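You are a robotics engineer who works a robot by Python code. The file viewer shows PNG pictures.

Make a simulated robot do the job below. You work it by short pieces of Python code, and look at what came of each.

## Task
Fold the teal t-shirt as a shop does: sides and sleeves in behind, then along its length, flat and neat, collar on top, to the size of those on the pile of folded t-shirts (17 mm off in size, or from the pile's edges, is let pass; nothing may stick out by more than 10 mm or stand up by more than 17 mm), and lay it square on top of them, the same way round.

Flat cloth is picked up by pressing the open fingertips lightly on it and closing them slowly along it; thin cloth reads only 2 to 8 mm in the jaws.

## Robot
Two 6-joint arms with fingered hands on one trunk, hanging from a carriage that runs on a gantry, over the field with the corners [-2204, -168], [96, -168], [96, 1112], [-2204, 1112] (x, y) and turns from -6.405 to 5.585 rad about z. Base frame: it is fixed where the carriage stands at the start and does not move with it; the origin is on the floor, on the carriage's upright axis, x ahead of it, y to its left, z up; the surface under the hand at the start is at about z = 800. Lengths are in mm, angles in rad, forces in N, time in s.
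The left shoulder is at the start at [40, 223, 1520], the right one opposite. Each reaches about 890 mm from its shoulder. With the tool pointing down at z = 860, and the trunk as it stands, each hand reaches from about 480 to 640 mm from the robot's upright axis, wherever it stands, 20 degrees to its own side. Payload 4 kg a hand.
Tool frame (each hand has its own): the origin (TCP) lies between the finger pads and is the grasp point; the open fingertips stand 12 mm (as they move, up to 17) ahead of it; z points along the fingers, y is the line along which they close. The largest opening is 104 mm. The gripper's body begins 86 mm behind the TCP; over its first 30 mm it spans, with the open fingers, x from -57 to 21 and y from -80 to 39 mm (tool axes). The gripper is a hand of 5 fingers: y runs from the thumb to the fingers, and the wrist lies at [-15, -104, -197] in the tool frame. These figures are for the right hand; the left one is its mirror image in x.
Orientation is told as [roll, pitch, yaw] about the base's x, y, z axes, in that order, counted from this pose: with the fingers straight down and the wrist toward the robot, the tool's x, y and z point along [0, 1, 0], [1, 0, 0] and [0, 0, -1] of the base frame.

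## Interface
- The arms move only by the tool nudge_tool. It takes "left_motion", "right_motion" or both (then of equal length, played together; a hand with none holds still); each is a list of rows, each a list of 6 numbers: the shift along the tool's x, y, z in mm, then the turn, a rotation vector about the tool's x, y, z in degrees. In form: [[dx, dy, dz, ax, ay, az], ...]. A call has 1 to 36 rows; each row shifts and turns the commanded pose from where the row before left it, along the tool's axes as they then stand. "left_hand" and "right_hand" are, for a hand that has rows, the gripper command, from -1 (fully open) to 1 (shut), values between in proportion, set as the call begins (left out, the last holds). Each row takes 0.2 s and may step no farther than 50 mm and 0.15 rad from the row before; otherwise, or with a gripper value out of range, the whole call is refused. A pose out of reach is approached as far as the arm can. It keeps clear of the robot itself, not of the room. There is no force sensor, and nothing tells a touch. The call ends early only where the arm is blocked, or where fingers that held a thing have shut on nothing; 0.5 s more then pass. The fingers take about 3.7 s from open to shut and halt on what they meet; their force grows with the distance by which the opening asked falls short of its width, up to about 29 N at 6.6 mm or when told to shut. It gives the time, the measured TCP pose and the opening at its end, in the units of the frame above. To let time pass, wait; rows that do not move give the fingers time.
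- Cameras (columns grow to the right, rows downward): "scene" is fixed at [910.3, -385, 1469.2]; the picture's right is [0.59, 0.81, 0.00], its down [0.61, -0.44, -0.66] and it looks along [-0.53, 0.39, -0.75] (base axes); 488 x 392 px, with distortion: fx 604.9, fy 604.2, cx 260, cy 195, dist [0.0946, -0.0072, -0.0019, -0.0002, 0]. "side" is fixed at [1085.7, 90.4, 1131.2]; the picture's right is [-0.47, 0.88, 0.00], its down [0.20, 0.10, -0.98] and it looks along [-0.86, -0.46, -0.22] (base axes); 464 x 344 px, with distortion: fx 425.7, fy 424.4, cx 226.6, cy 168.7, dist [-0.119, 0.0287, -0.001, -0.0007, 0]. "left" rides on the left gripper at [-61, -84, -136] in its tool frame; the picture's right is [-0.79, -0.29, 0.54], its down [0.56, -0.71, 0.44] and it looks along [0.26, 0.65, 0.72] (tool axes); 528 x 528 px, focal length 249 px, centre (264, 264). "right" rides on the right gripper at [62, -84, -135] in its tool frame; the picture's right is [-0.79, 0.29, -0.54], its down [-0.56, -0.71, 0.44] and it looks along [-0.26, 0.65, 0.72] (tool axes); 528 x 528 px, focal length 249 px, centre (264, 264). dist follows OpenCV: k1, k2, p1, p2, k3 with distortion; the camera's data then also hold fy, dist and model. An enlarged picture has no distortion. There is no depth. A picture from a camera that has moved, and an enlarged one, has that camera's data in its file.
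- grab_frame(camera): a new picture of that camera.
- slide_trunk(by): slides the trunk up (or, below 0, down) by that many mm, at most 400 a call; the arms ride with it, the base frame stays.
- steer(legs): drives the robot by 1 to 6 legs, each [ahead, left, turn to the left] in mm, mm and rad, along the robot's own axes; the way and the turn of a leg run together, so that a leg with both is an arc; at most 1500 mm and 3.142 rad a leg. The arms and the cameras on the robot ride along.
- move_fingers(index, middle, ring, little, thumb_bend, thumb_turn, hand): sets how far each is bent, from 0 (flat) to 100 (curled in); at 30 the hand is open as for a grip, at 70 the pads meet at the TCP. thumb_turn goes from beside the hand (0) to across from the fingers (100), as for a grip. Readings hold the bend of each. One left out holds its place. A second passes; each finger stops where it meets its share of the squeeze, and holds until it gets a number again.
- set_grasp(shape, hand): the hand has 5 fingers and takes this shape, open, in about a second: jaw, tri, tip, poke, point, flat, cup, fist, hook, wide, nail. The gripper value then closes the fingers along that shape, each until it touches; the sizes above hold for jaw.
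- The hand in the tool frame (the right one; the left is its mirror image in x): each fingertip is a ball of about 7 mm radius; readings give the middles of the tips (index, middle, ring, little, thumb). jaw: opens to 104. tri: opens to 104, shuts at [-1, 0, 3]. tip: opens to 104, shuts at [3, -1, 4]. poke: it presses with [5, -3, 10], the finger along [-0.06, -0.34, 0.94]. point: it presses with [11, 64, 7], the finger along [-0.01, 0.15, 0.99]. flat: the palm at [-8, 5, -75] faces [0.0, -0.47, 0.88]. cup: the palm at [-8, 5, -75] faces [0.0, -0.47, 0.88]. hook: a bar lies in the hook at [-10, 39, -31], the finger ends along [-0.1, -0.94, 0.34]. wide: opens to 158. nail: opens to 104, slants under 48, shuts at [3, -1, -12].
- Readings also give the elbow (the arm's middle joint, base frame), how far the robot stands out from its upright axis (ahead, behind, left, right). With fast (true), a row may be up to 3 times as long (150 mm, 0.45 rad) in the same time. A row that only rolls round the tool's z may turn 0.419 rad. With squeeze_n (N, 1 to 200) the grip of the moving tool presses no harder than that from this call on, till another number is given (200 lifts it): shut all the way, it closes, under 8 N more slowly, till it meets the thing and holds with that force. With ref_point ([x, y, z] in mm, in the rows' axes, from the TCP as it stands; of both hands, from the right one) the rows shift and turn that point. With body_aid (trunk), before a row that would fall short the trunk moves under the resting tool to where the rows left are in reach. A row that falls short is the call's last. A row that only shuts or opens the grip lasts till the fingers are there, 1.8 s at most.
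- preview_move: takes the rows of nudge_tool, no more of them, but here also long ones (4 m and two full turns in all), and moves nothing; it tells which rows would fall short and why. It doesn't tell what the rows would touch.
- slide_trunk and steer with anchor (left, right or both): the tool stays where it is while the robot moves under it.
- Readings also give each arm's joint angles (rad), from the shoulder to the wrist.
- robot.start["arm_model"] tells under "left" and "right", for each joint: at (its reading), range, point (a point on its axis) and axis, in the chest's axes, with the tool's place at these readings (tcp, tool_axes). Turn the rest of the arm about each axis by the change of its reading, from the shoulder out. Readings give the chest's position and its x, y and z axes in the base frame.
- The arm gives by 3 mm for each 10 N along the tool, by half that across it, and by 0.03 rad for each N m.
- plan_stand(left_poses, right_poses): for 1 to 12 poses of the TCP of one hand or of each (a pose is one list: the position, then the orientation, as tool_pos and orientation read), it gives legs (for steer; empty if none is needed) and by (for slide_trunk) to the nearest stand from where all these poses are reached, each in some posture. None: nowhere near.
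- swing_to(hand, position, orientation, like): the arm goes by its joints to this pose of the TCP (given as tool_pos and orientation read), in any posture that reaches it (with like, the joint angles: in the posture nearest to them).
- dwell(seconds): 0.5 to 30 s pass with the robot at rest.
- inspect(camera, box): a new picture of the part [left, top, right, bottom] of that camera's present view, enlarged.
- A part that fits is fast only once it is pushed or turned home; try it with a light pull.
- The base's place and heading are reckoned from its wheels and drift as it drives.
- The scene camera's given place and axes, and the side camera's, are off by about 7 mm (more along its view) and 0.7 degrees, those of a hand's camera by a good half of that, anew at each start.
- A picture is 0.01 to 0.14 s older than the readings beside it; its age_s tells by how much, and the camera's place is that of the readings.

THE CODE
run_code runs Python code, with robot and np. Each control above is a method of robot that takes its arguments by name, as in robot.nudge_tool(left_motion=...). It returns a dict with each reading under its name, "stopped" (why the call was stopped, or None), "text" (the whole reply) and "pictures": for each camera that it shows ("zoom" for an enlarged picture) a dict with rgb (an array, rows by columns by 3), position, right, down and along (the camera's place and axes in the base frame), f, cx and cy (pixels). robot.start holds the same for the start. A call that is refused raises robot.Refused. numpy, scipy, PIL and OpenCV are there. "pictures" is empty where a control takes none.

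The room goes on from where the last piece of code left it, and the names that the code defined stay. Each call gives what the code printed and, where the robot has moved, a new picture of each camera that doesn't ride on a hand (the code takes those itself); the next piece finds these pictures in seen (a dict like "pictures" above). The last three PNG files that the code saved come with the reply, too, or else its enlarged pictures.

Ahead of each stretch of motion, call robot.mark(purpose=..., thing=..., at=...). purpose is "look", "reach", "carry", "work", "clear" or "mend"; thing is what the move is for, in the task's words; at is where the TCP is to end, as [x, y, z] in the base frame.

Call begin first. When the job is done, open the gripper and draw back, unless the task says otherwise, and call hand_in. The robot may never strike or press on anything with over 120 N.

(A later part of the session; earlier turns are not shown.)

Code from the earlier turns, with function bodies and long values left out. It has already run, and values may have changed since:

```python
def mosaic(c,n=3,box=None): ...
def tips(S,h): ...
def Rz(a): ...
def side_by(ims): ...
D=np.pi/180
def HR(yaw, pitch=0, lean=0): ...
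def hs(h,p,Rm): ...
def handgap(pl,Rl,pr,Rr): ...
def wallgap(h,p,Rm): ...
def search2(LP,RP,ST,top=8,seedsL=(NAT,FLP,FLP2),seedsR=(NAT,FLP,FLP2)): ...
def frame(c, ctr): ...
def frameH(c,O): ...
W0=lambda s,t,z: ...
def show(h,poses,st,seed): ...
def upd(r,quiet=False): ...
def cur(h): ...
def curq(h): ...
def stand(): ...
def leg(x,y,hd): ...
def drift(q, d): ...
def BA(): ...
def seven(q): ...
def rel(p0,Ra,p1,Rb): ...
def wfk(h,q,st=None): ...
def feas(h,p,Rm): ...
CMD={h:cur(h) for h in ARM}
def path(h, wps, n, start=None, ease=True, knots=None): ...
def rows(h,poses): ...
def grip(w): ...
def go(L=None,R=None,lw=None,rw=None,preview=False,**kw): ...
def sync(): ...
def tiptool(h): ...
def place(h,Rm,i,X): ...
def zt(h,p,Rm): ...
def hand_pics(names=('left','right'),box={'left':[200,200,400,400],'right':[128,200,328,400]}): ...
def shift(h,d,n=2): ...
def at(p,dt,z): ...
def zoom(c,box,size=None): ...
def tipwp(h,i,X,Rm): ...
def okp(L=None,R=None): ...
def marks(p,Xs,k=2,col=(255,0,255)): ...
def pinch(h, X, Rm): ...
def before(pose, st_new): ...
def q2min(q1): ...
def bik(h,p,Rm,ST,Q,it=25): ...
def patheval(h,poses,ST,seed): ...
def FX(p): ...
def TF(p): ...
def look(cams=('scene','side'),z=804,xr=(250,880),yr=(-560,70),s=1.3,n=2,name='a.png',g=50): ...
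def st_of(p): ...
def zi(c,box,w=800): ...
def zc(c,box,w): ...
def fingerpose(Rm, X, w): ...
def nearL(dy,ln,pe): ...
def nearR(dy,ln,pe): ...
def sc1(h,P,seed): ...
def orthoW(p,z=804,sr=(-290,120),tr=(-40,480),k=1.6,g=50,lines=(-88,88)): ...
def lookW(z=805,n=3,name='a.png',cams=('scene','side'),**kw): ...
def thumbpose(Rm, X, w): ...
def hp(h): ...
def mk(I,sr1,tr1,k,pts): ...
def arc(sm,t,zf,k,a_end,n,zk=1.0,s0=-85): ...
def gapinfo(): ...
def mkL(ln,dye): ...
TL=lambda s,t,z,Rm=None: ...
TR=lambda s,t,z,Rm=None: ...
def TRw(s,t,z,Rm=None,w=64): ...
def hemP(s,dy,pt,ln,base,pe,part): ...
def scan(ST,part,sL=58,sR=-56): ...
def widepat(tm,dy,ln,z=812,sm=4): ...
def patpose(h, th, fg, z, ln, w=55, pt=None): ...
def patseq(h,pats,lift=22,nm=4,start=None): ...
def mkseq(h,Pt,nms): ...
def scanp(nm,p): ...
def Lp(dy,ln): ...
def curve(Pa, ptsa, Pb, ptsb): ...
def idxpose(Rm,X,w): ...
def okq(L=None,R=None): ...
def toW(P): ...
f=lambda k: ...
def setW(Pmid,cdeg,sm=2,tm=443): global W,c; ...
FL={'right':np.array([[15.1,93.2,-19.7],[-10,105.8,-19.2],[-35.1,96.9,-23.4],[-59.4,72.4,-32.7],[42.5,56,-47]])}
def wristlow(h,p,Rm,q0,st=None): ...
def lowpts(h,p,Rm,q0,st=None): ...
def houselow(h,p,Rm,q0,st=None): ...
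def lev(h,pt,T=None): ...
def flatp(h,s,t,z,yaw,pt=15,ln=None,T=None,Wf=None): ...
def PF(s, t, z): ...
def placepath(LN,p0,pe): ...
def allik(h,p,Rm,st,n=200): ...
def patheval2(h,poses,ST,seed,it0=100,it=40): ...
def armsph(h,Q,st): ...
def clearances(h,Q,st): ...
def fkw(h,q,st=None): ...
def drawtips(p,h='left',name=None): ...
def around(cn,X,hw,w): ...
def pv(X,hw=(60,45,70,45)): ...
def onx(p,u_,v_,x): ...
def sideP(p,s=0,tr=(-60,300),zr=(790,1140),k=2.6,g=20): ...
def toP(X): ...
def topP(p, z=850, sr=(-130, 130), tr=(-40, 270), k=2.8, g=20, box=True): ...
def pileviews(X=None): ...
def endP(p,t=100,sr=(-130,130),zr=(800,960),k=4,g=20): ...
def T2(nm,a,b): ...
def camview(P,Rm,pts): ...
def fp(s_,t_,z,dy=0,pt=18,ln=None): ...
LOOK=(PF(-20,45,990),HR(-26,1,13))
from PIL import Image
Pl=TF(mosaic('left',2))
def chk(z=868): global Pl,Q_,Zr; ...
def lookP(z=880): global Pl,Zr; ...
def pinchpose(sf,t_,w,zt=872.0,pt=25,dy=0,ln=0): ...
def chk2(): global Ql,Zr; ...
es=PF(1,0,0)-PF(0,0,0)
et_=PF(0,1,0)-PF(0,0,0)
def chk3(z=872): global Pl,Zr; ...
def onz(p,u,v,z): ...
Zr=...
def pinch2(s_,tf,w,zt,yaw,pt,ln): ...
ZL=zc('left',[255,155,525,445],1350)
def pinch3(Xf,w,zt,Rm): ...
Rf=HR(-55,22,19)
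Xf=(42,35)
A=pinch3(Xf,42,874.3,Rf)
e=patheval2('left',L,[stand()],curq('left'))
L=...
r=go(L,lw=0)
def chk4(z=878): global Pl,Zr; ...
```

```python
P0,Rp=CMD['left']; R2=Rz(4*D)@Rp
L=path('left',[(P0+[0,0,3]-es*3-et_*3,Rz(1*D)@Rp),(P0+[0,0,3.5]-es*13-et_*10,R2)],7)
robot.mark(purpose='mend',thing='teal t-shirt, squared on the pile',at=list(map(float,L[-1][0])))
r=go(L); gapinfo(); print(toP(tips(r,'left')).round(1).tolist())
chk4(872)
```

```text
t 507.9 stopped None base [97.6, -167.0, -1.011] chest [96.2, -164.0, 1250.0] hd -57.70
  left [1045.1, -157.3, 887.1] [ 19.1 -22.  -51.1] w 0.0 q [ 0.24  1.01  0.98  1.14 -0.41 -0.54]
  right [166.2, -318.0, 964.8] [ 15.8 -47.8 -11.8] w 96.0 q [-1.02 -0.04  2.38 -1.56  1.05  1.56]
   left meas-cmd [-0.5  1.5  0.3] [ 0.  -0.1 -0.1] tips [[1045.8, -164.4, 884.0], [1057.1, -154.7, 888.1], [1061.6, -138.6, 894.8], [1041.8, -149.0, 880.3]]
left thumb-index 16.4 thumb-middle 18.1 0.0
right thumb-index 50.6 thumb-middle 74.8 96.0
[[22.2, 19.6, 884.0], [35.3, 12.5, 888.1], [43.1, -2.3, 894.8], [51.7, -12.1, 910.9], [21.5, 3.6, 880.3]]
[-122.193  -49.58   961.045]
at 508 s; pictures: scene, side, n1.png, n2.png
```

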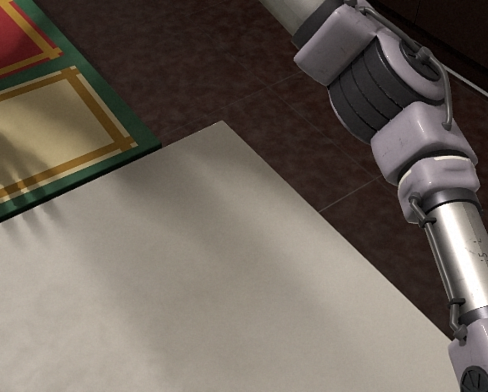

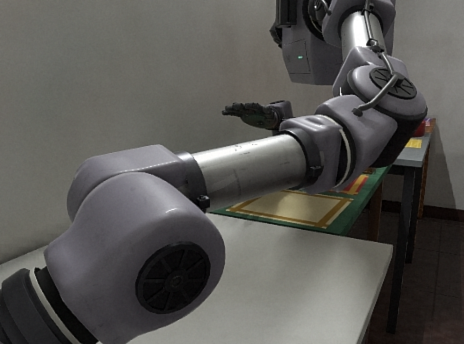

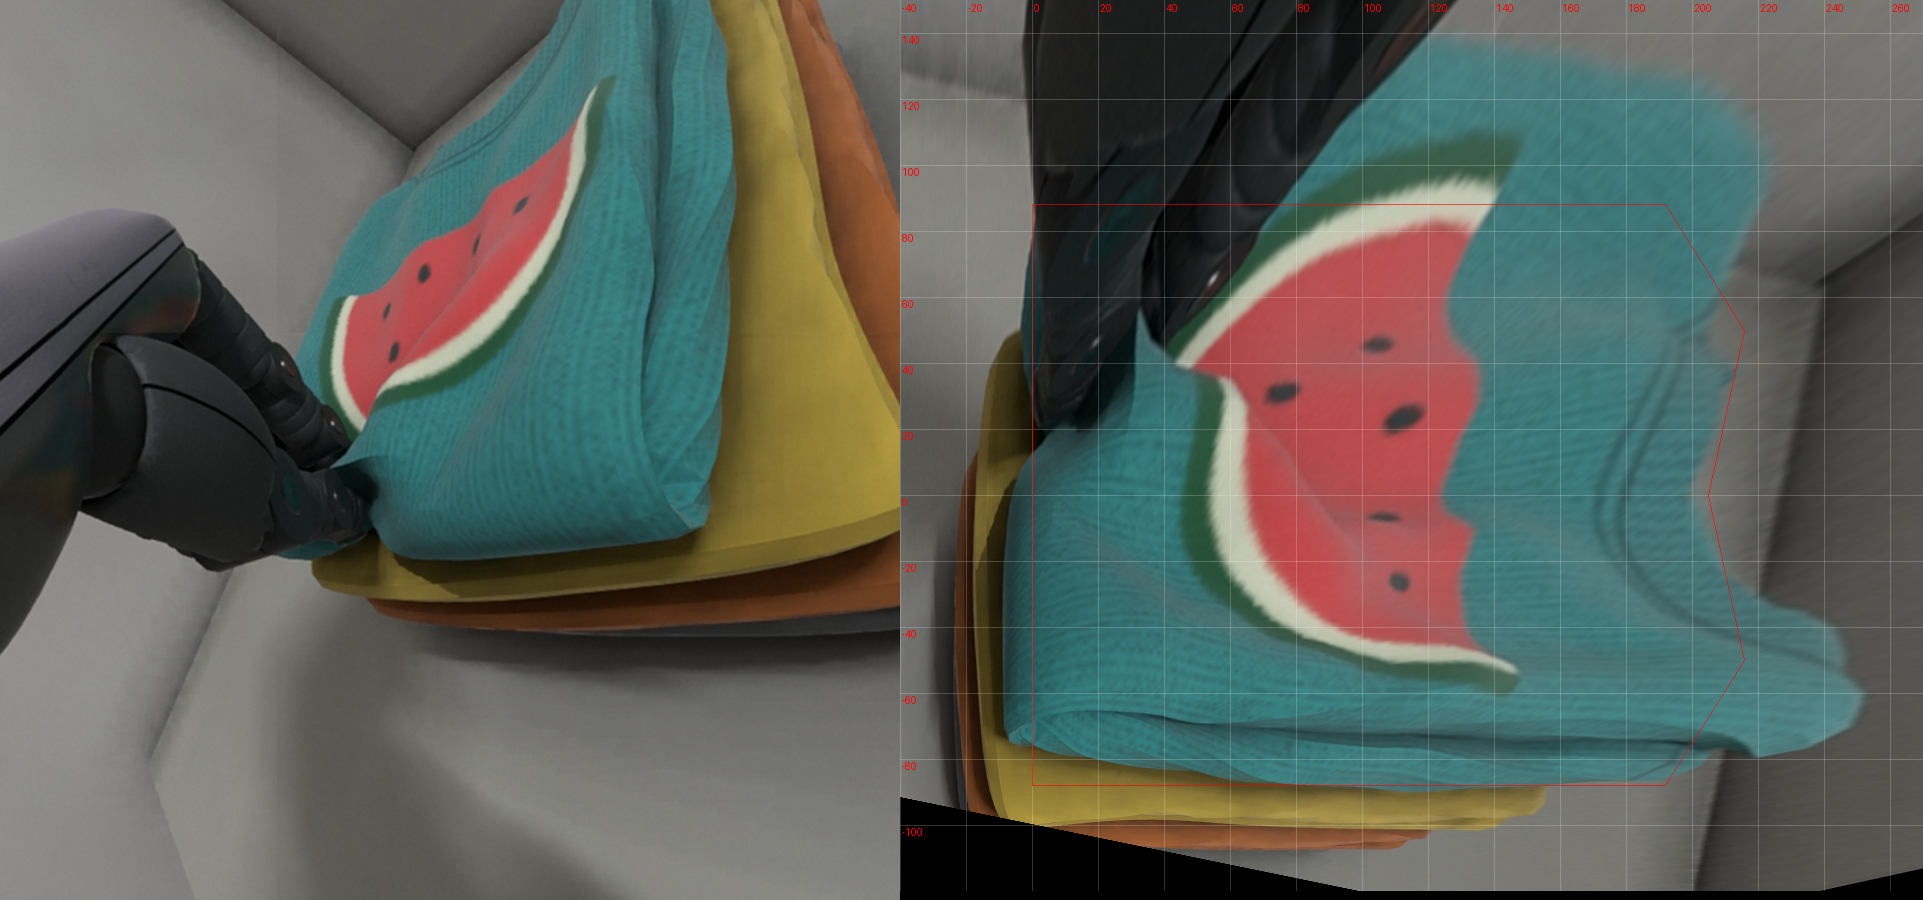

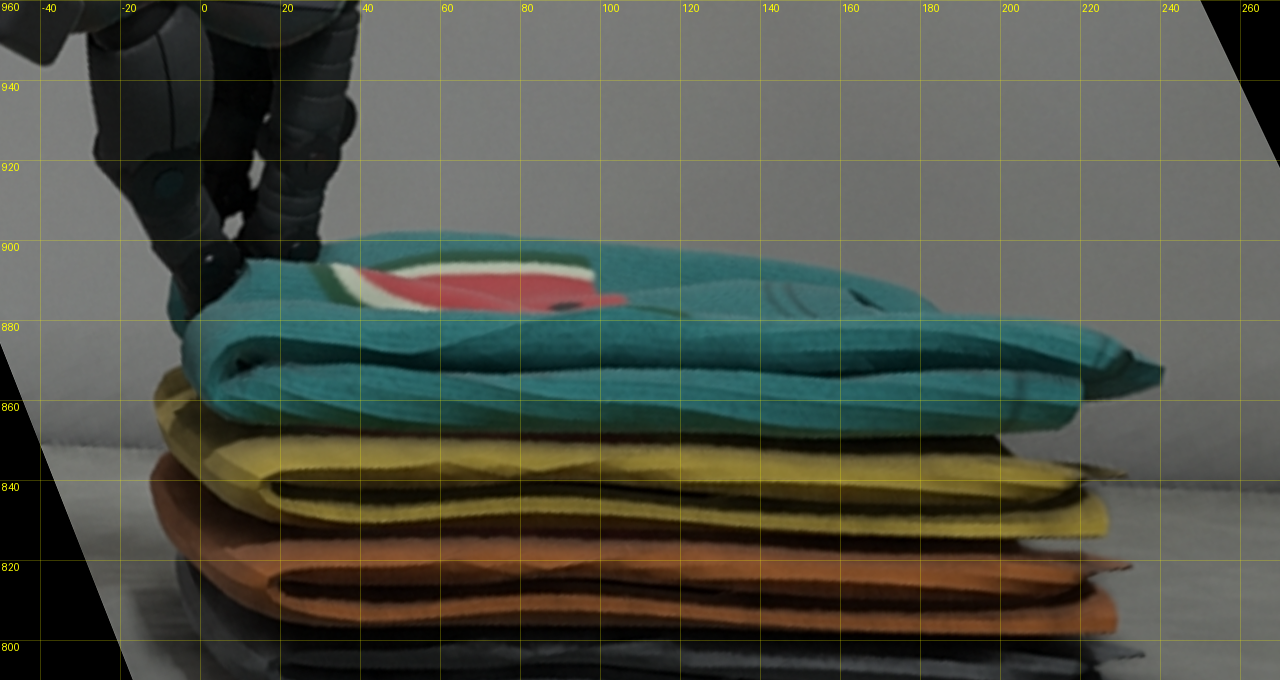

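```python
P1,Rp=CMD['left']
L0=path('left',[(P1-es*5.5,Rp)],3)
robot.mark(purpose='mend',thing='teal t-shirt, squared on the pile',at=list(map(float,L0[-1][0])))
go(L0)
Pq=L0[-1][0]; fgq=toP(Pq+Rp@np.array([0,5+7,3.5])); print(fgq)
L1=[pinch3((fgq[0]-d*0.45,fgq[1]-d*0.9),w,z,Rp) for d,w,z in ((0,10,879),(2,14,878.5),(4,19,878),(5,24,878),(5,29,879),(5,34,883))]
L2=path('left',[(L1[-1][0]+[0,0,34],Rp),LOOK],12,start=L1[-1])
if okp(L1+L2):
    robot.mark(purpose='clear',thing='teal t-shirt on the pile',at=list(map(float,LOOK[0])))
    r=go(L1+L2,lw=104)
    lookP(878)
```

```text
t 509.0 stopped None base [97.7, -167.0, -1.011] chest [96.4, -164.0, 1250.0] hd -57.70
  left [1040.9, -159.0, 887.1] [ 19.2 -22.1 -51.1] w 0.0 q [ 0.2   1.02  1.02  1.11 -0.39 -0.48]
  right [166.4, -318.0, 964.8] [ 15.8 -47.8 -11.8] w 96.0 q [-1.02 -0.04  2.38 -1.56  1.05  1.56]
   left meas-cmd [0.6 0.9 0.3] [ 0.  -0.2 -0. ] tips [[1042.4, -166.9, 882.1], [1052.9, -156.4, 888.1], [1057.4, -140.3, 894.8], [1037.6, -150.7, 880.3]]
[ 24.251  24.567 888.251]
t 514.1 stopped None base [97.6, -167.0, -1.011] chest [96.3, -164.1, 1250.0] hd -57.70
  left [1009.8, -197.1, 990.2] [ 13.  -1. -26.] w 104.0 q [ 0.64  0.89  1.1   0.4  -1.25  0.1 ]
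  right [166.3, -318.1, 964.8] [ 15.8 -47.8 -11.8] w 96.0 q [-1.02 -0.04  2.38 -1.56  1.05  1.56]
   left meas-cmd [-0.2  1.1  0.2] [ 0.  0. -0.] tips [[1058.8, -232.4, 986.3], [1067.9, -213.8, 988.9], [1075.5, -195.4, 997.9], [956.3, -170.7, 987.7]]
[-143.686   60.257 1112.495]
at 514 s; pictures: scene, side, n1.png, n2.png
```

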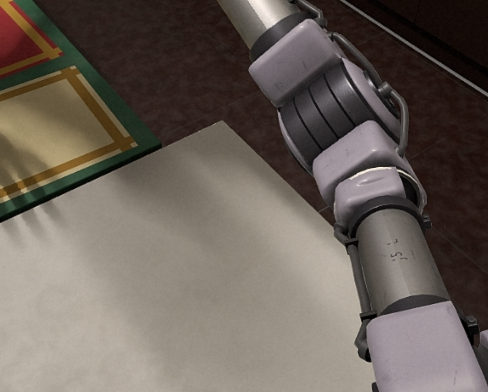

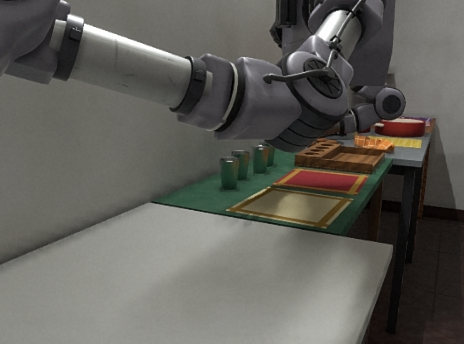

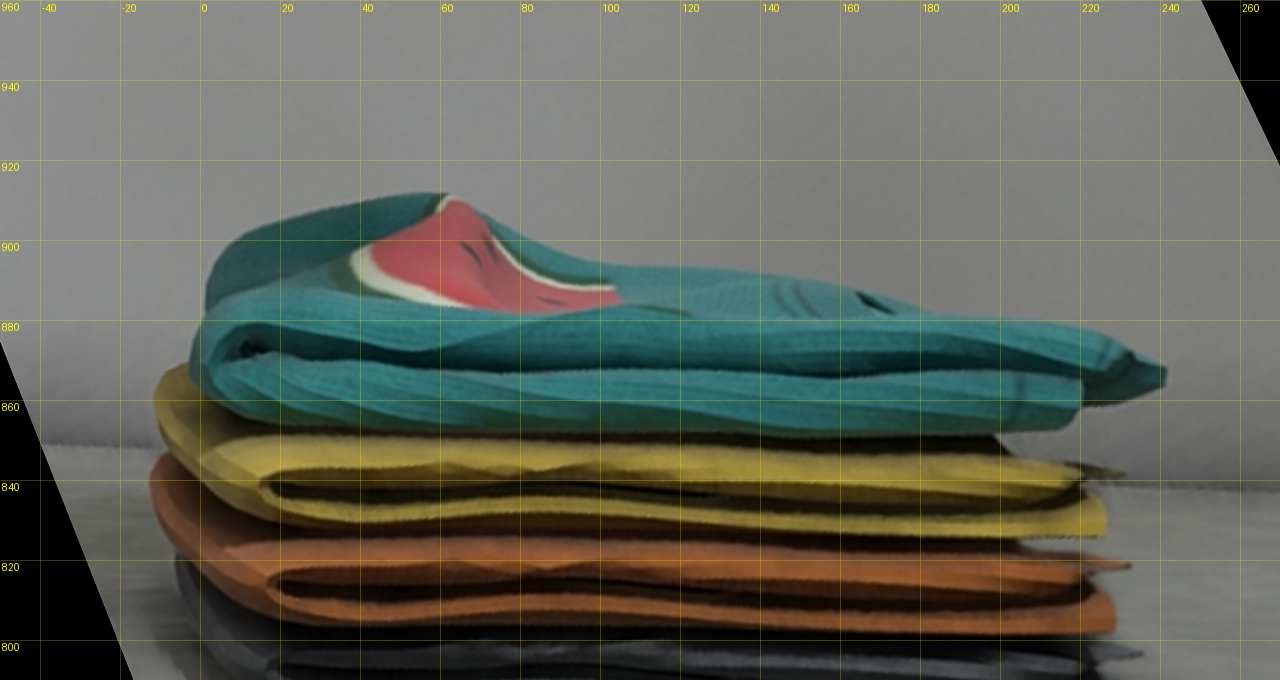

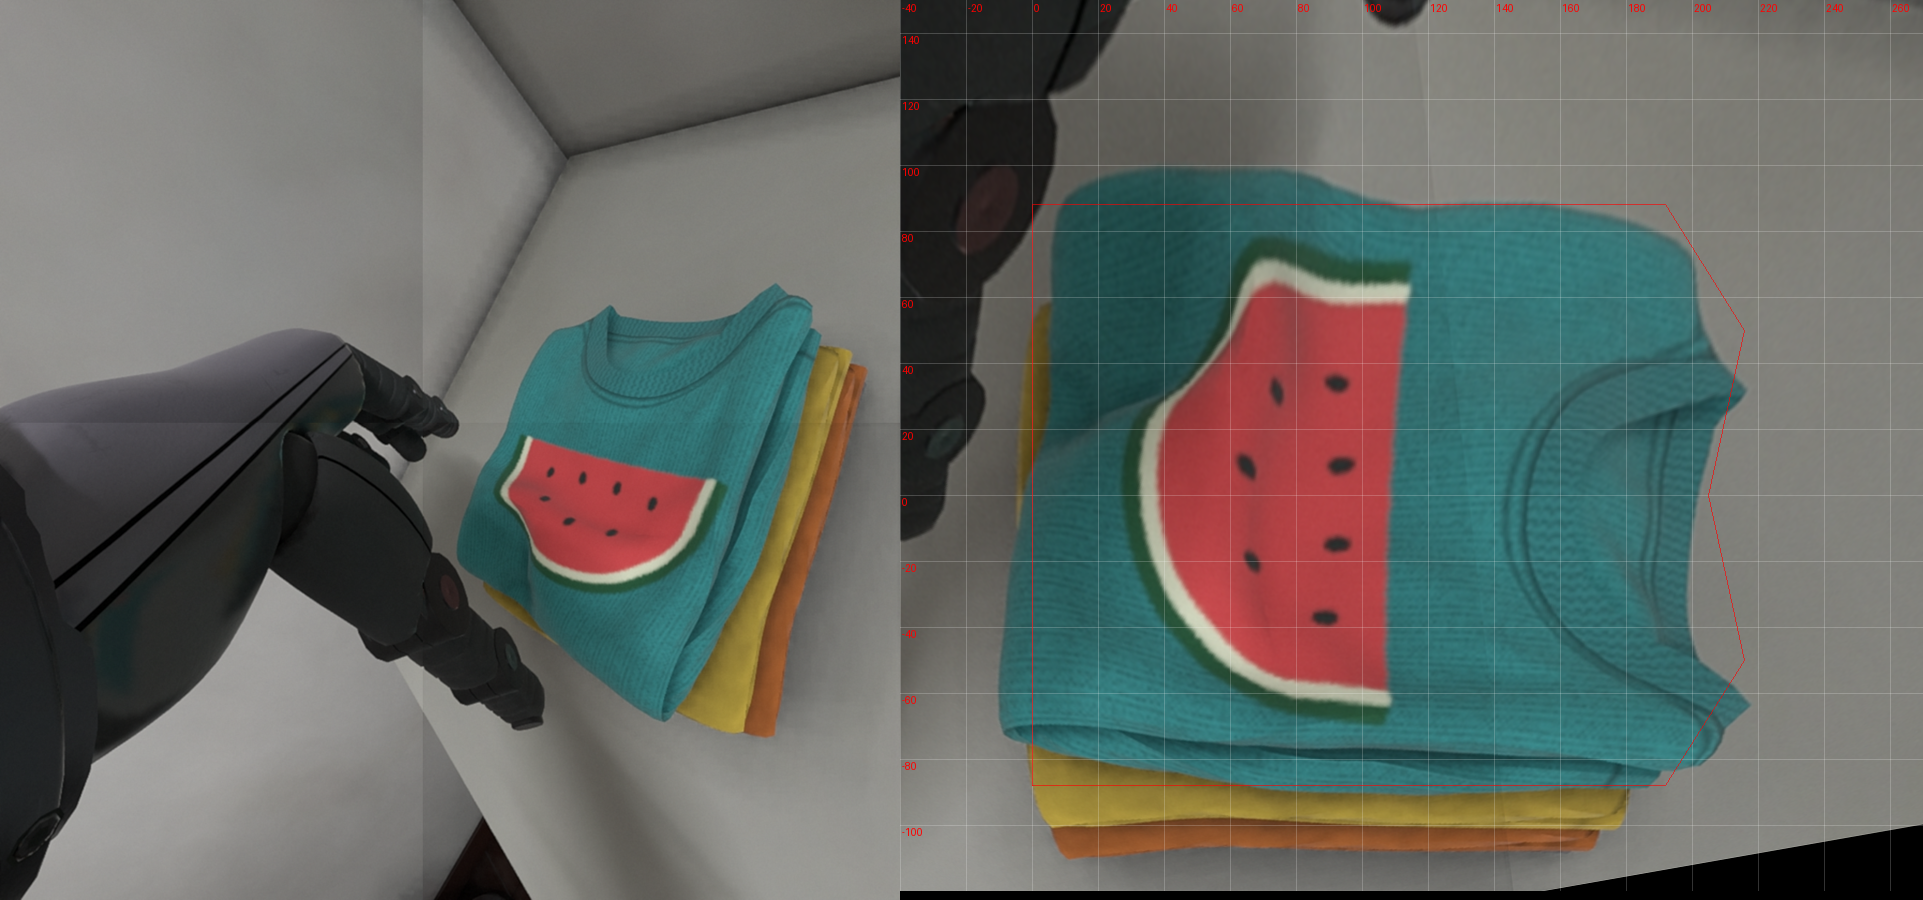

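```python
for dy in (-30,-45,-60,-75):
  for pt in (12,18):
    wp=[fp(55,88,930,dy,pt),fp(55,88,888,dy,pt),fp(55,55,882,dy,pt),fp(55,25,880,dy,pt)]
    e=patheval2('left',path('left',wp,16,start=LOOK),[stand()],curq('left'))
    print(dy,pt,e['score'].round(2),e['dq'].round(2),e['Q'][-1,0].round(2),houselow('left',*wp[-1],e['Q'][-1,0])[0], toP(wp[1][0]+FL['left']@wp[1][1].T).round(0).tolist())
```

```text
-30 12 [1.39] [0.09] [-0.05  1.03  1.2   0.69 -0.53  0.65] [([914.0, -5.0], 1003), ([797.0, -125.0], 937)] [[33.0, 103.0, 894.0], [55.0, 88.0, 888.0], [60.0, 61.0, 888.0], [52.0, 27.0, 893.0], [-17.0, 100.0, 910.0]]
-30 18 [1.24] [0.09] [-0.06  0.96  1.16  0.43 -0.4   0.8 ] [([898.0, -16.0], 997), ([785.0, -118.0], 900)] [[33.0, 103.0, 892.0], [55.0, 88.0, 888.0], [59.0, 61.0, 888.0], [51.0, 27.0, 892.0], [-19.0, 100.0, 903.0]]
-45 12 [1.09] [0.11] [ 0.03  1.12  1.02  1.44 -0.53 -0.22] [([926.0, 68.0], 945), ([851.0, -88.0], 993)] [[30.0, 97.0, 894.0], [55.0, 88.0, 888.0], [66.0, 63.0, 888.0], [68.0, 29.0, 893.0], [-17.0, 81.0, 910.0]]
-45 18 [0.82] [0.11] [-0.02  1.09  1.04  1.44 -0.37 -0.24] [([913.0, 69.0], 919), ([837.0, -87.0], 967)] [[29.0, 97.0, 892.0], [55.0, 88.0, 888.0], [66.0, 63.0, 888.0], [67.0, 28.0, 892.0], [-19.0, 80.0, 903.0]]
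-60 12 [-1.] [0.27] [ 0.48  1.05  0.53  1.68 -0.99 -1.  ] [([916.0, 77.0], 912), ([925.0, -48.0], 1042)] [[28.0, 90.0, 894.0], [55.0, 88.0, 888.0], [72.0, 67.0, 888.0], [83.0, 34.0, 893.0], [-13.0, 62.0, 910.0]]
-60 18 [-1.] [0.35] [ 0.53  1.04  0.4   1.82 -0.93 -1.21] [([897.0, 75.0], 884), ([920.0, -31.0], 1028)] [[28.0, 90.0, 892.0], [55.0, 88.0, 888.0], [72.0, 67.0, 888.0], [82.0, 33.0, 892.0], [-15.0, 61.0, 903.0]]
-75 12 [-1.] [0.45] [ 0.64  1.01  0.33  1.65 -1.41 -1.21] [([902.0, 66.0], 892), ([926.0, -49.0], 1028)] [[29.0, 83.0, 894.0], [55.0, 88.0, 888.0], [77.0, 72.0, 888.0], [96.0, 43.0, 893.0], [-4.0, 45.0, 910.0]]
-75 18 [-1.] [0.34] [ 0.47  1.04  0.53  1.94 -1.39 -1.26] [([907.0, 45.0], 889), ([917.0, -47.0], 1042)] [[28.0, 83.0, 892.0], [55.0, 88.0, 888.0], [77.0, 72.0, 888.0], [95.0, 42.0, 892.0], [-5.0, 44.0, 903.0]]
at 514 s; pictures: none, as the robot has not moved
```

```python
dy,pt=-43,12
ln=lev('left',pt,FL['left'])+8; print(ln)
f_=lambda s_,t_,z: fp(s_,t_,z,dy,pt,ln)
A1=path('left',[f_(58,92,930),f_(60,92,900),f_(61,88,884)],13,knots=[0,.55,.8,1])
A2=path('left',[f_(62,55,882),f_(62,24,880)],16,start=A1[-1])
L=A1+A2
print(toP(A1[-1][0]+FL['left']@A1[-1][1].T).round(0).tolist(),toP(A2[-1][0]+FL['left']@A2[-1][1].T).round(0).tolist())
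e=patheval2('left',L,[stand()],curq('left')); print(e['score'],e['dq'],e['Q'][-1].round(2),houselow('left',*L[-1],e['Q'][-1,0])[0])
if e['score'][0]>0.5 and okp(L):
    robot.mark(purpose='mend',thing='ridge in the teal t-shirt, smoothed out to the fold',at=list(map(float,L[-1][0])))
    upd(robot.set_grasp(shape='flat',hand='left'),quiet=True)
    r=go(L+[L[-1]]*7); print(toP(tips(r,'left')).round(1).tolist())
    chk4(880)
```

```text
1.5
[[36.0, 99.0, 886.0], [61.0, 88.0, 884.0], [71.0, 63.0, 888.0], [69.0, 29.0, 896.0], [-13.0, 87.0, 900.0]] [[37.0, 35.0, 882.0], [62.0, 24.0, 880.0], [72.0, -1.0, 884.0], [70.0, -35.0, 892.0], [-12.0, 23.0, 896.0]]
[1.193] [0.092] [[ 0.01  1.07  1.1   0.99 -0.5   0.12]] [([928.0, 37.0], 980), ([826.0, -109.0], 959)]
t 522.5 stopped None base [97.7, -167.0, -1.011] chest [96.5, -164.1, 1250.0] hd -57.70
  left [995.3, -116.5, 840.6] [  1.5 -11.9 -30.7] w 0.0 q [ 0.    1.07  1.1   1.   -0.5   0.12]
  right [166.5, -318.1, 964.8] [ 15.8 -47.8 -11.8] w 96.0 q [-1.02 -0.04  2.38 -1.56  1.05  1.56]
   left meas-cmd [0.4 0.8 1.1] [ 0.   0.1 -0. ] tips [[1063.8, -175.6, 883.4], [1086.0, -158.9, 881.7], [1089.6, -132.3, 884.7], [1014.4, -175.9, 897.2]]
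[[37.4, 34.3, 883.4], [62.6, 22.8, 881.7], [71.8, -2.5, 884.7], [69.7, -36.3, 892.6], [-11.0, 24.1, 897.2]]
[-141.691  -68.06   959.162]
at 523 s; pictures: scene, side, n1.png, n2.png
```

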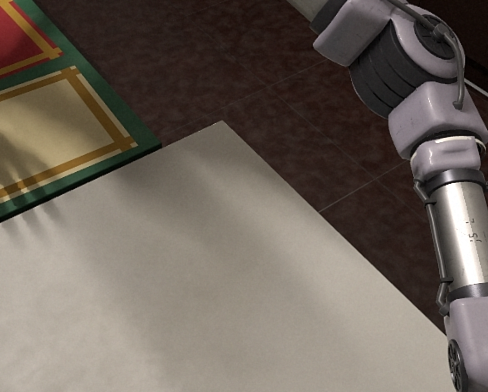

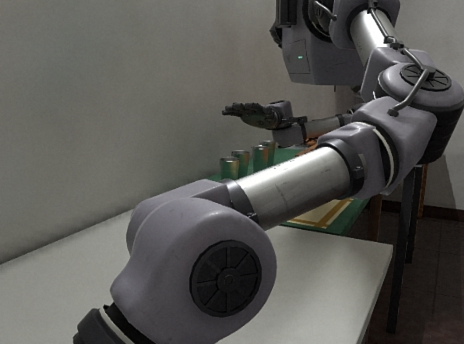

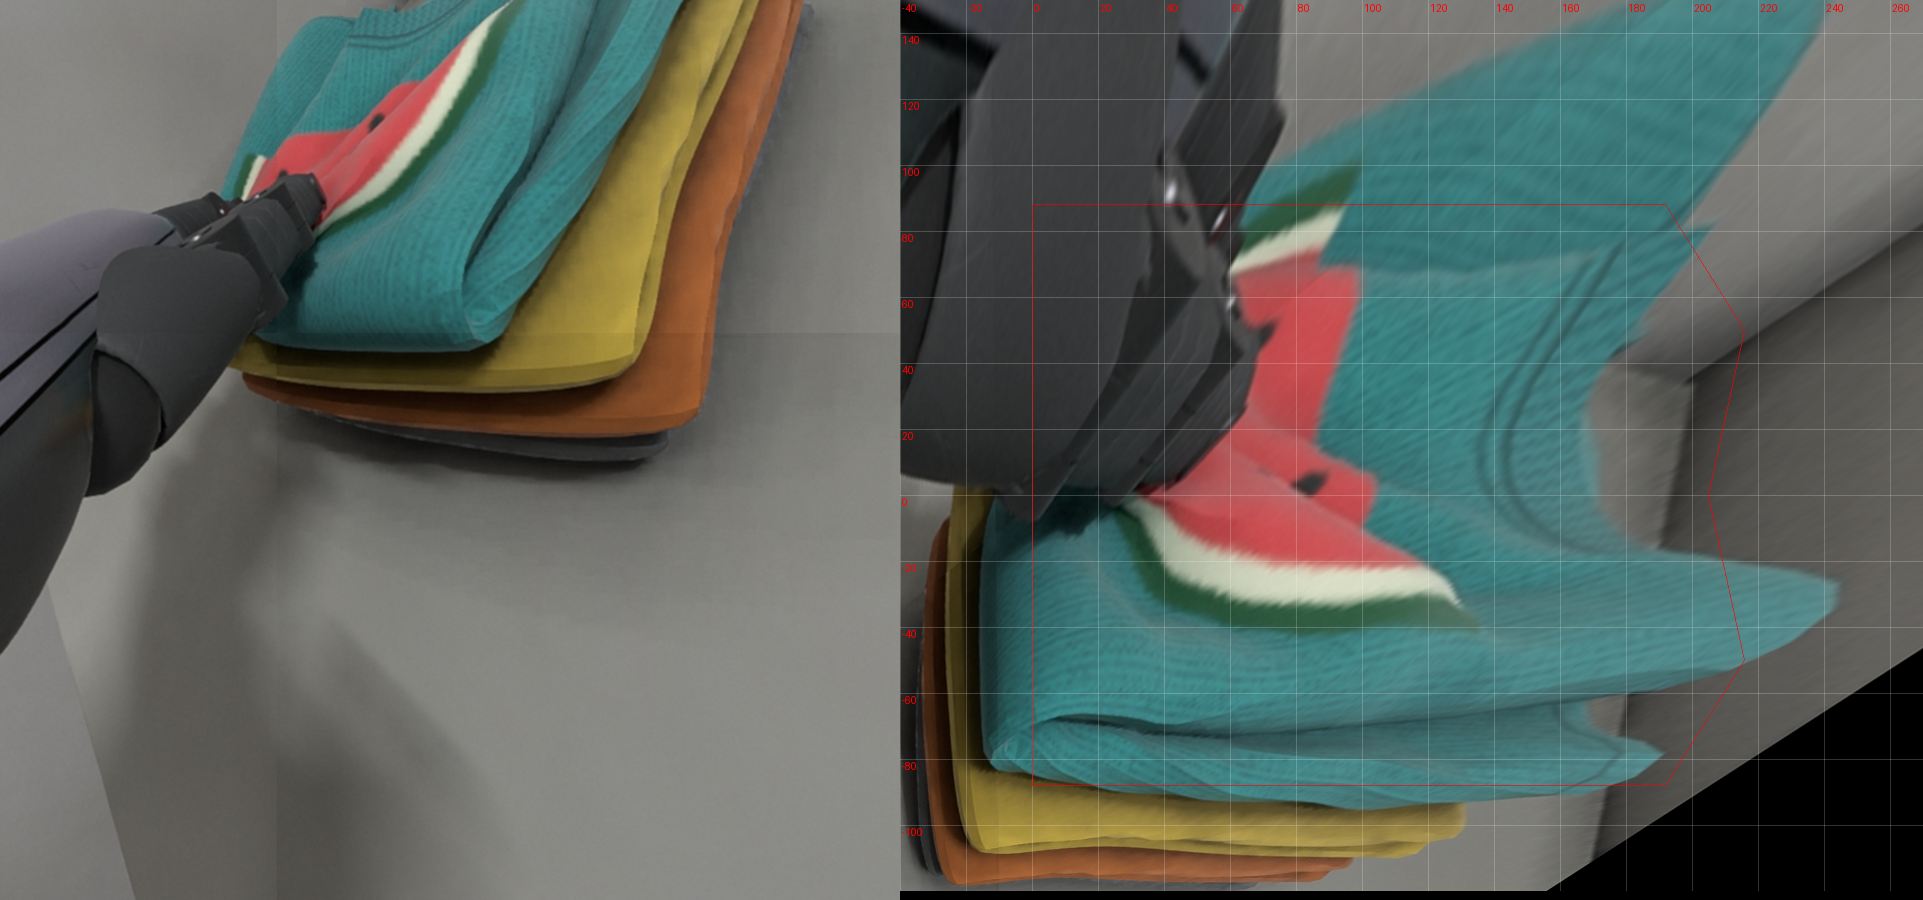

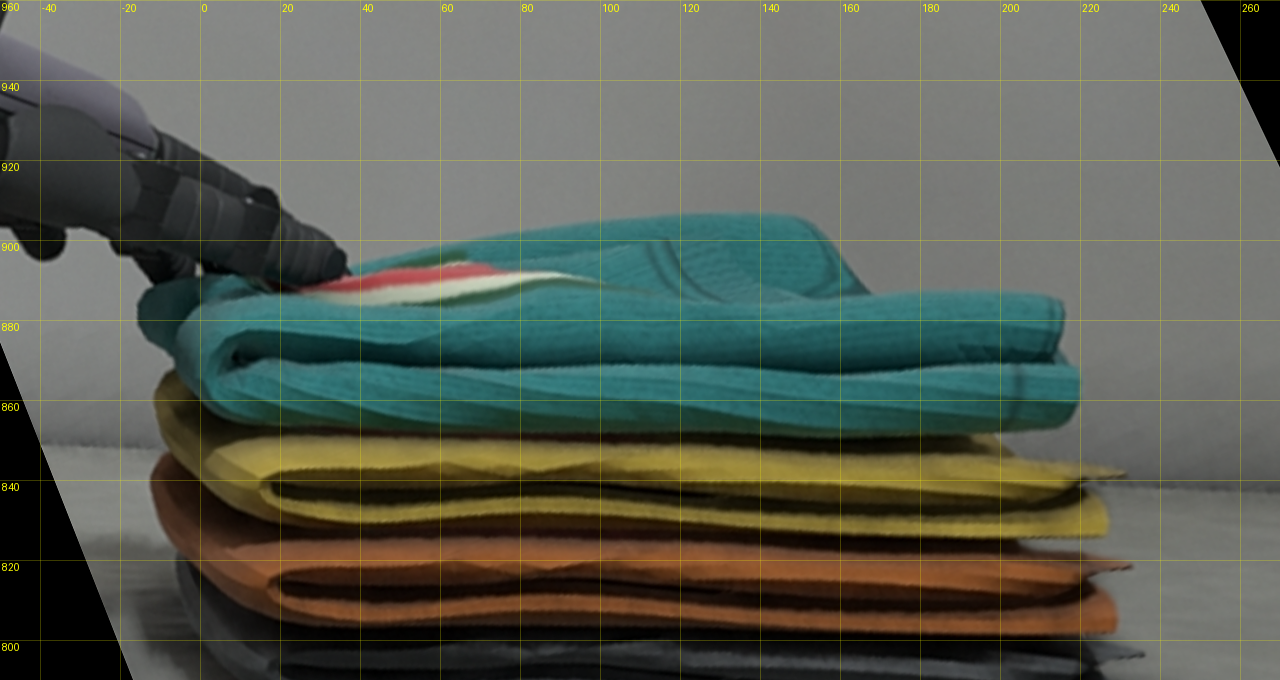

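```python
a=CMD['left']
L2=path('left',[(a[0]+[0,0,30],a[1]),LOOK],12)
if okp(L2):
    robot.mark(purpose='look',thing='teal t-shirt on the pile',at=list(map(float,LOOK[0])))
    r=go(L2); lookP(880)
```

```text
t 525.6 stopped None base [97.6, -167.0, -1.011] chest [96.3, -163.8, 1250.0] hd -57.70
  left [1009.7, -196.9, 991.0] [ 12.8  -1.  -26.1] w 0.0 q [ 0.64  0.89  1.1   0.41 -1.25  0.1 ]
  right [166.3, -317.7, 964.7] [ 15.8 -47.8 -11.9] w 96.0 q [-1.02 -0.04  2.38 -1.56  1.05  1.56]
   left meas-cmd [-0.3  1.3  1. ] [-0.2  0.1 -0.1] tips [[1086.7, -257.1, 1012.6], [1107.1, -238.2, 1014.0], [1108.5, -213.0, 1023.6], [1038.9, -266.3, 1028.7]]
[-143.539   59.659 1113.79 ]
at 526 s; pictures: scene, side, n1.png, n2.png
```

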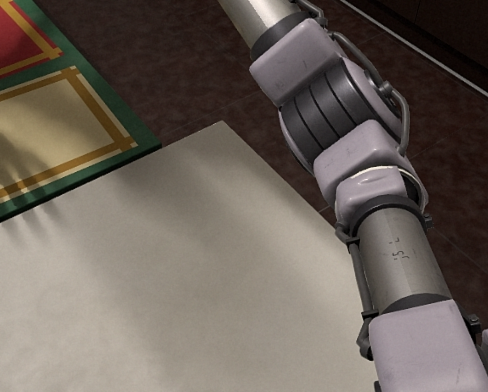

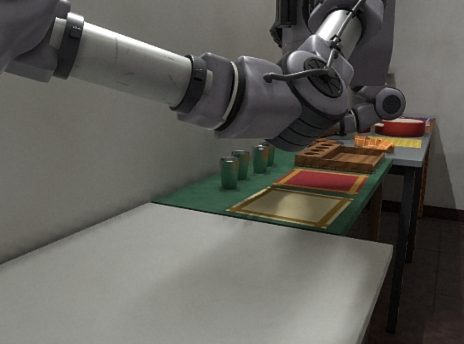

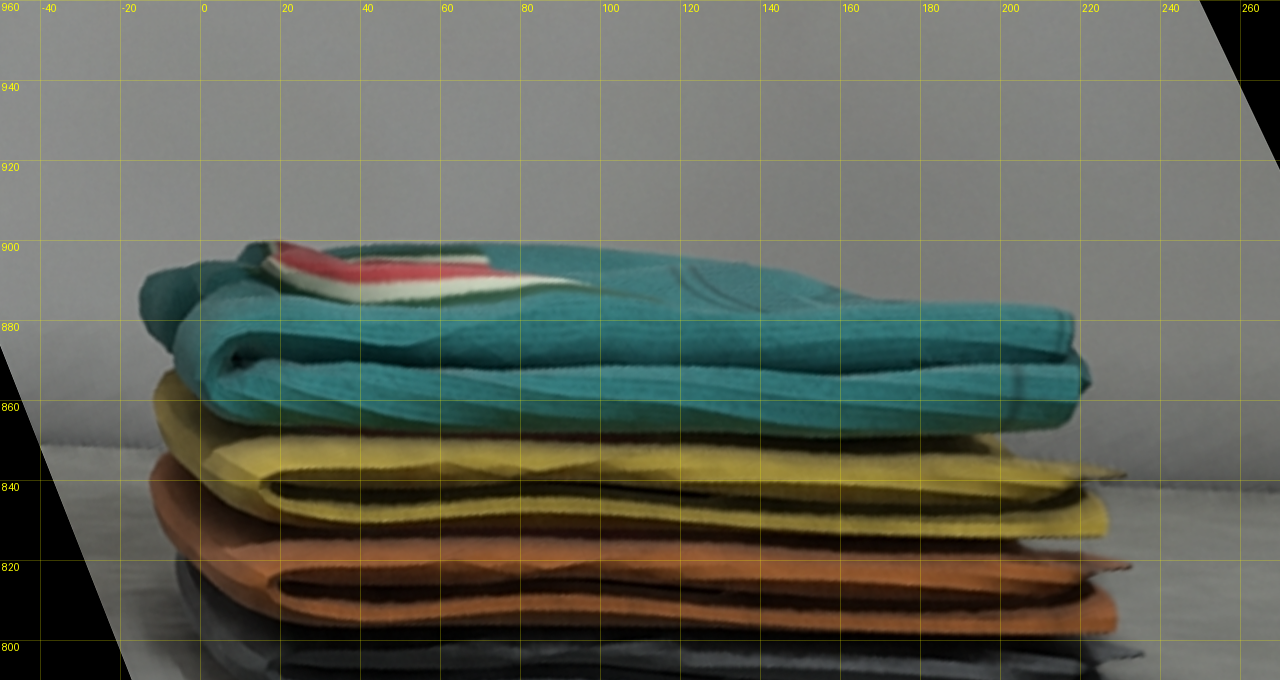

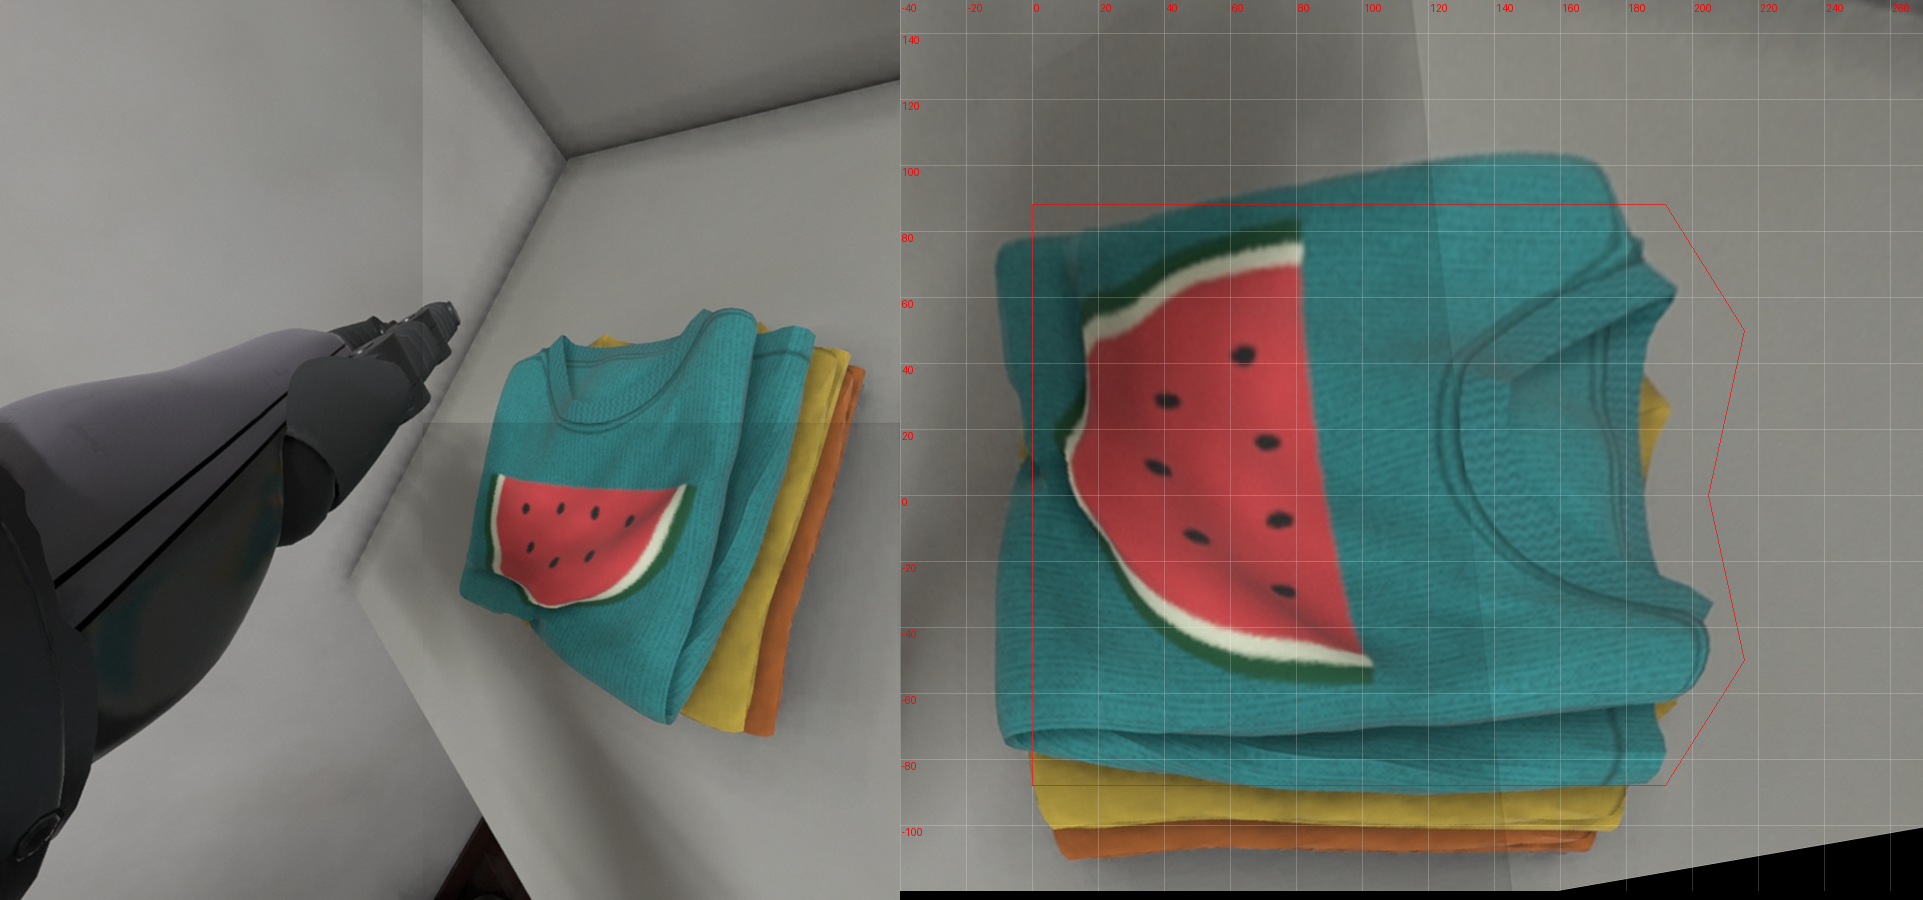

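```python
ZL=zc('left',[255,155,525,445],1350); ZR=around('right',PF(0,110,870),36,1500)
topP(ZL,884,sr=(-110,110),tr=(-30,240),k=5).save('n1.png')
for ori in ((12,20,0),(12,25,0),(5,20,0),(0,20,0),(0,22,4),(-8,22,4)):
    Rm=HR(*ori); ps=[pinch3((-37,170),40,935,Rm),pinch3((-37,170),40,883,Rm),pinch3((-37,170),8,883,Rm),pinch3((-61,180),8,887,Rm)]
    e=patheval2('left',path('left',ps,14,start=LOOK),[stand()],curq('left'))
    print(ori,e['score'].round(2),e['Q'][-3,0].round(2),e['Q'][:,0,2].min().round(2))
    for P,w,T_ in ((ps[1][0],40,[[-8,27,3.5],[10,27,4],[28,28,0],[49,26,-14],[0,-28,2.8]]),(ps[2][0],3,[[-6,8.5,4],[10,8.5,4],[26,8,0],[45,9,-12],[0,-9.5,3]])):
        print('   ',toP(P+np.array(T_)@Rm.T).round(0).tolist())
```

```text
(12, 20, 0) [1.62] [ 0.79  0.45  0.61 -0.6  -0.91  1.23] 0.59
    [[-37.0, 178.0, 901.0], [-37.0, 160.0, 901.0], [-37.0, 142.0, 905.0], [-44.0, 121.0, 917.0], [-89.0, 170.0, 883.0]]
    [[-39.0, 176.0, 889.0], [-39.0, 160.0, 889.0], [-41.0, 144.0, 892.0], [-44.0, 125.0, 904.0], [-56.0, 170.0, 884.0]]
(12, 25, 0) [1.7] [ 0.74  0.45  0.64 -0.72 -0.88  1.33] 0.62
    [[-37.0, 178.0, 906.0], [-37.0, 160.0, 905.0], [-37.0, 142.0, 909.0], [-45.0, 121.0, 921.0], [-87.0, 170.0, 883.0]]
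    [[-39.0, 176.0, 891.0], [-39.0, 160.0, 891.0], [-41.0, 144.0, 894.0], [-45.0, 125.0, 905.0], [-56.0, 170.0, 884.0]]
(5, 20, 0) [1.95] [ 0.72  0.49  0.73 -0.48 -0.86  1.09] 0.73
    [[-38.0, 178.0, 901.0], [-36.0, 160.0, 901.0], [-34.0, 142.0, 905.0], [-38.0, 121.0, 917.0], [-89.0, 163.0, 883.0]]
    [[-40.0, 176.0, 889.0], [-38.0, 160.0, 889.0], [-38.0, 144.0, 892.0], [-38.0, 124.0, 904.0], [-56.0, 168.0, 884.0]]
(0, 20, 0) [1.94] [ 0.67  0.51  0.79 -0.38 -0.82  0.99] 0.79
    [[-39.0, 178.0, 901.0], [-35.0, 160.0, 901.0], [-31.0, 143.0, 905.0], [-33.0, 121.0, 917.0], [-88.0, 159.0, 883.0]]
    [[-40.0, 175.0, 889.0], [-37.0, 160.0, 889.0], [-35.0, 144.0, 892.0], [-34.0, 125.0, 904.0], [-56.0, 166.0, 884.0]]
(0, 22, 4) [1.95] [ 0.69  0.49  0.74 -0.51 -0.82  1.03] 0.74
    [[-38.0, 178.0, 902.0], [-35.0, 160.0, 903.0], [-32.0, 143.0, 908.0], [-35.0, 122.0, 922.0], [-87.0, 159.0, 883.0]]
    [[-40.0, 175.0, 889.0], [-37.0, 160.0, 890.0], [-36.0, 144.0, 895.0], [-36.0, 125.0, 907.0], [-56.0, 166.0, 884.0]]
(-8, 22, 4) [1.94] [ 0.63  0.53  0.84 -0.34 -0.75  0.87] 0.84
    [[-40.0, 178.0, 902.0], [-34.0, 161.0, 903.0], [-28.0, 144.0, 908.0], [-29.0, 122.0, 922.0], [-85.0, 152.0, 883.0]]
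    [[-41.0, 175.0, 889.0], [-36.0, 160.0, 890.0], [-33.0, 144.0, 895.0], [-30.0, 126.0, 907.0], [-55.0, 163.0, 884.0]]
at 526 s; pictures: n1.png
```

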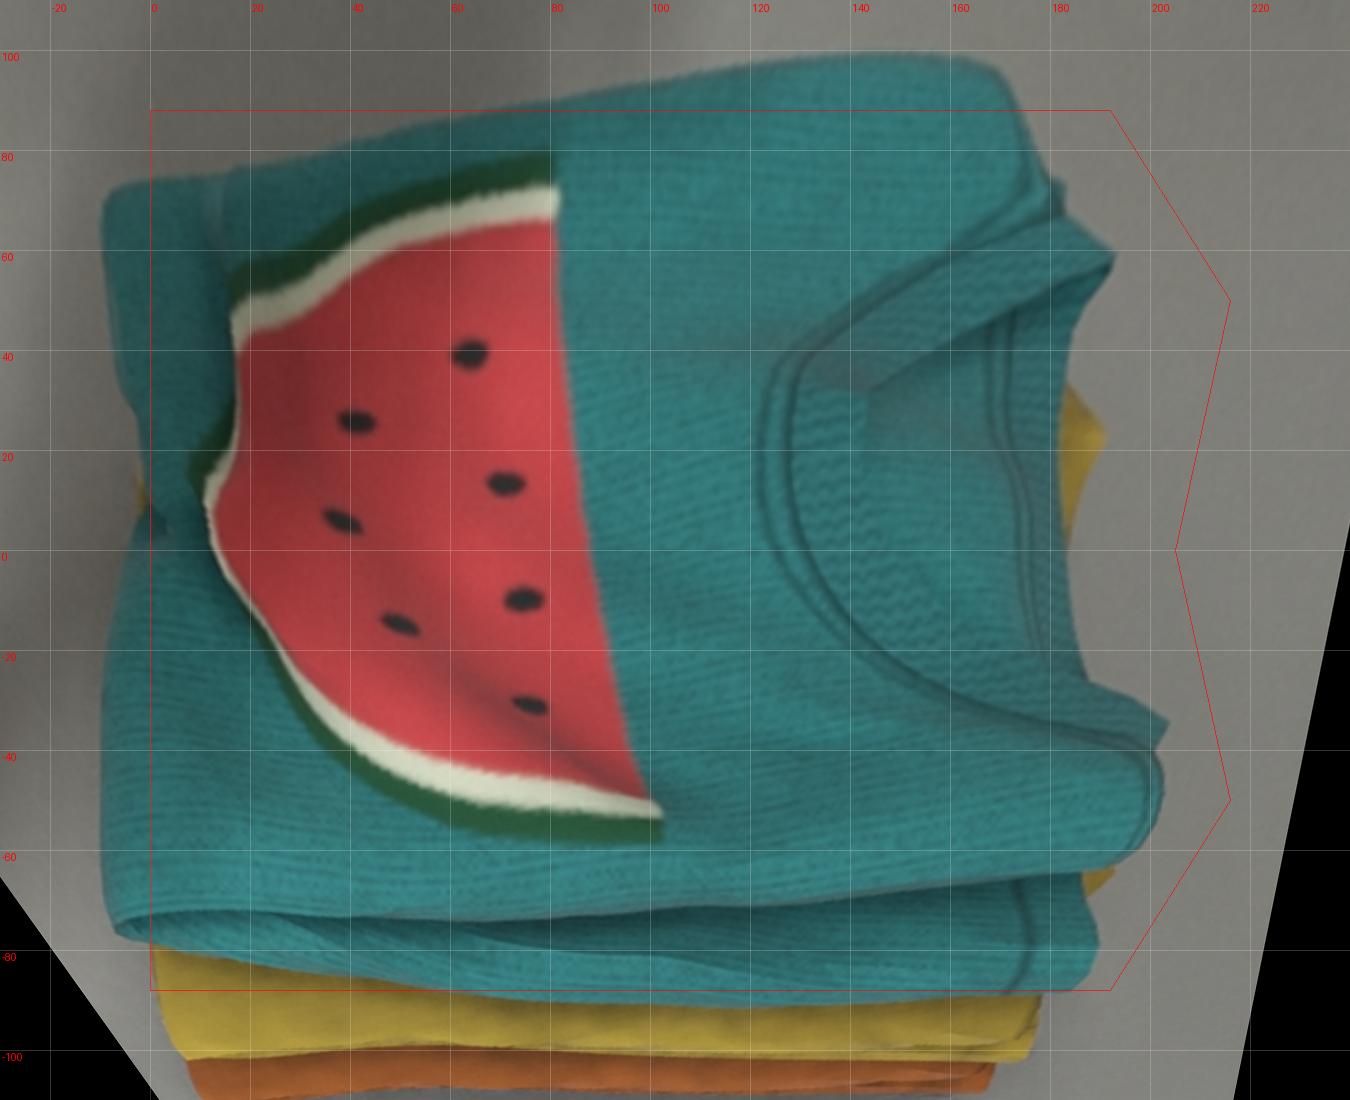

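```python
for dy in (-43,-35,-28):
  for pt in (12,16):
    ln=lev('left',pt,FL['left'])+6
    wp=[fp(60,118,930,dy,pt,ln),fp(60,118,880,dy,pt,ln),fp(48,142,880,dy,pt,ln),fp(36,165,880,dy,pt,ln)]
    e=patheval2('left',path('left',wp,16,start=LOOK),[stand()],curq('left'))
    print(dy,pt,e['score'].round(2),e['dq'].round(2),e['Q'][-1,0].round(2),e['Q'][:,0,2].min().round(2), toP(wp[1][0]+FL['left']@wp[1][1].T).round(0).tolist())
```

```text
-43 12 [1.43] [0.07] [ 0.49  0.75  0.91  0.62 -0.69  0.05] 0.88 [[35.0, 129.0, 883.0], [60.0, 118.0, 880.0], [70.0, 93.0, 883.0], [69.0, 59.0, 890.0], [-14.0, 116.0, 898.0]]
-43 16 [1.35] [0.09] [ 0.44  0.74  0.92  0.56 -0.58  0.1 ] 0.89 [[35.0, 129.0, 882.0], [60.0, 118.0, 880.0], [69.0, 93.0, 883.0], [68.0, 58.0, 889.0], [-15.0, 116.0, 892.0]]
-35 12 [1.76] [0.07] [ 0.49  0.69  0.93  0.35 -0.71  0.34] 0.93 [[37.0, 132.0, 883.0], [60.0, 118.0, 880.0], [66.0, 92.0, 883.0], [61.0, 58.0, 890.0], [-13.0, 127.0, 898.0]]
-35 16 [1.66] [0.09] [ 0.45  0.67  0.92  0.25 -0.61  0.41] 0.92 [[37.0, 132.0, 882.0], [60.0, 118.0, 880.0], [66.0, 92.0, 883.0], [60.0, 58.0, 889.0], [-14.0, 127.0, 892.0]]
-28 12 [1.86] [0.07] [ 0.52  0.64  0.91  0.15 -0.75  0.54] 0.91 [[39.0, 135.0, 883.0], [60.0, 118.0, 880.0], [63.0, 91.0, 883.0], [53.0, 58.0, 890.0], [-12.0, 135.0, 898.0]]
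-28 16 [1.87] [0.08] [ 0.49  0.61  0.89  0.03 -0.66  0.62] 0.89 [[39.0, 135.0, 882.0], [60.0, 118.0, 880.0], [63.0, 91.0, 883.0], [52.0, 58.0, 889.0], [-13.0, 136.0, 892.0]]
at 526 s; pictures: none, as the robot has not moved
```

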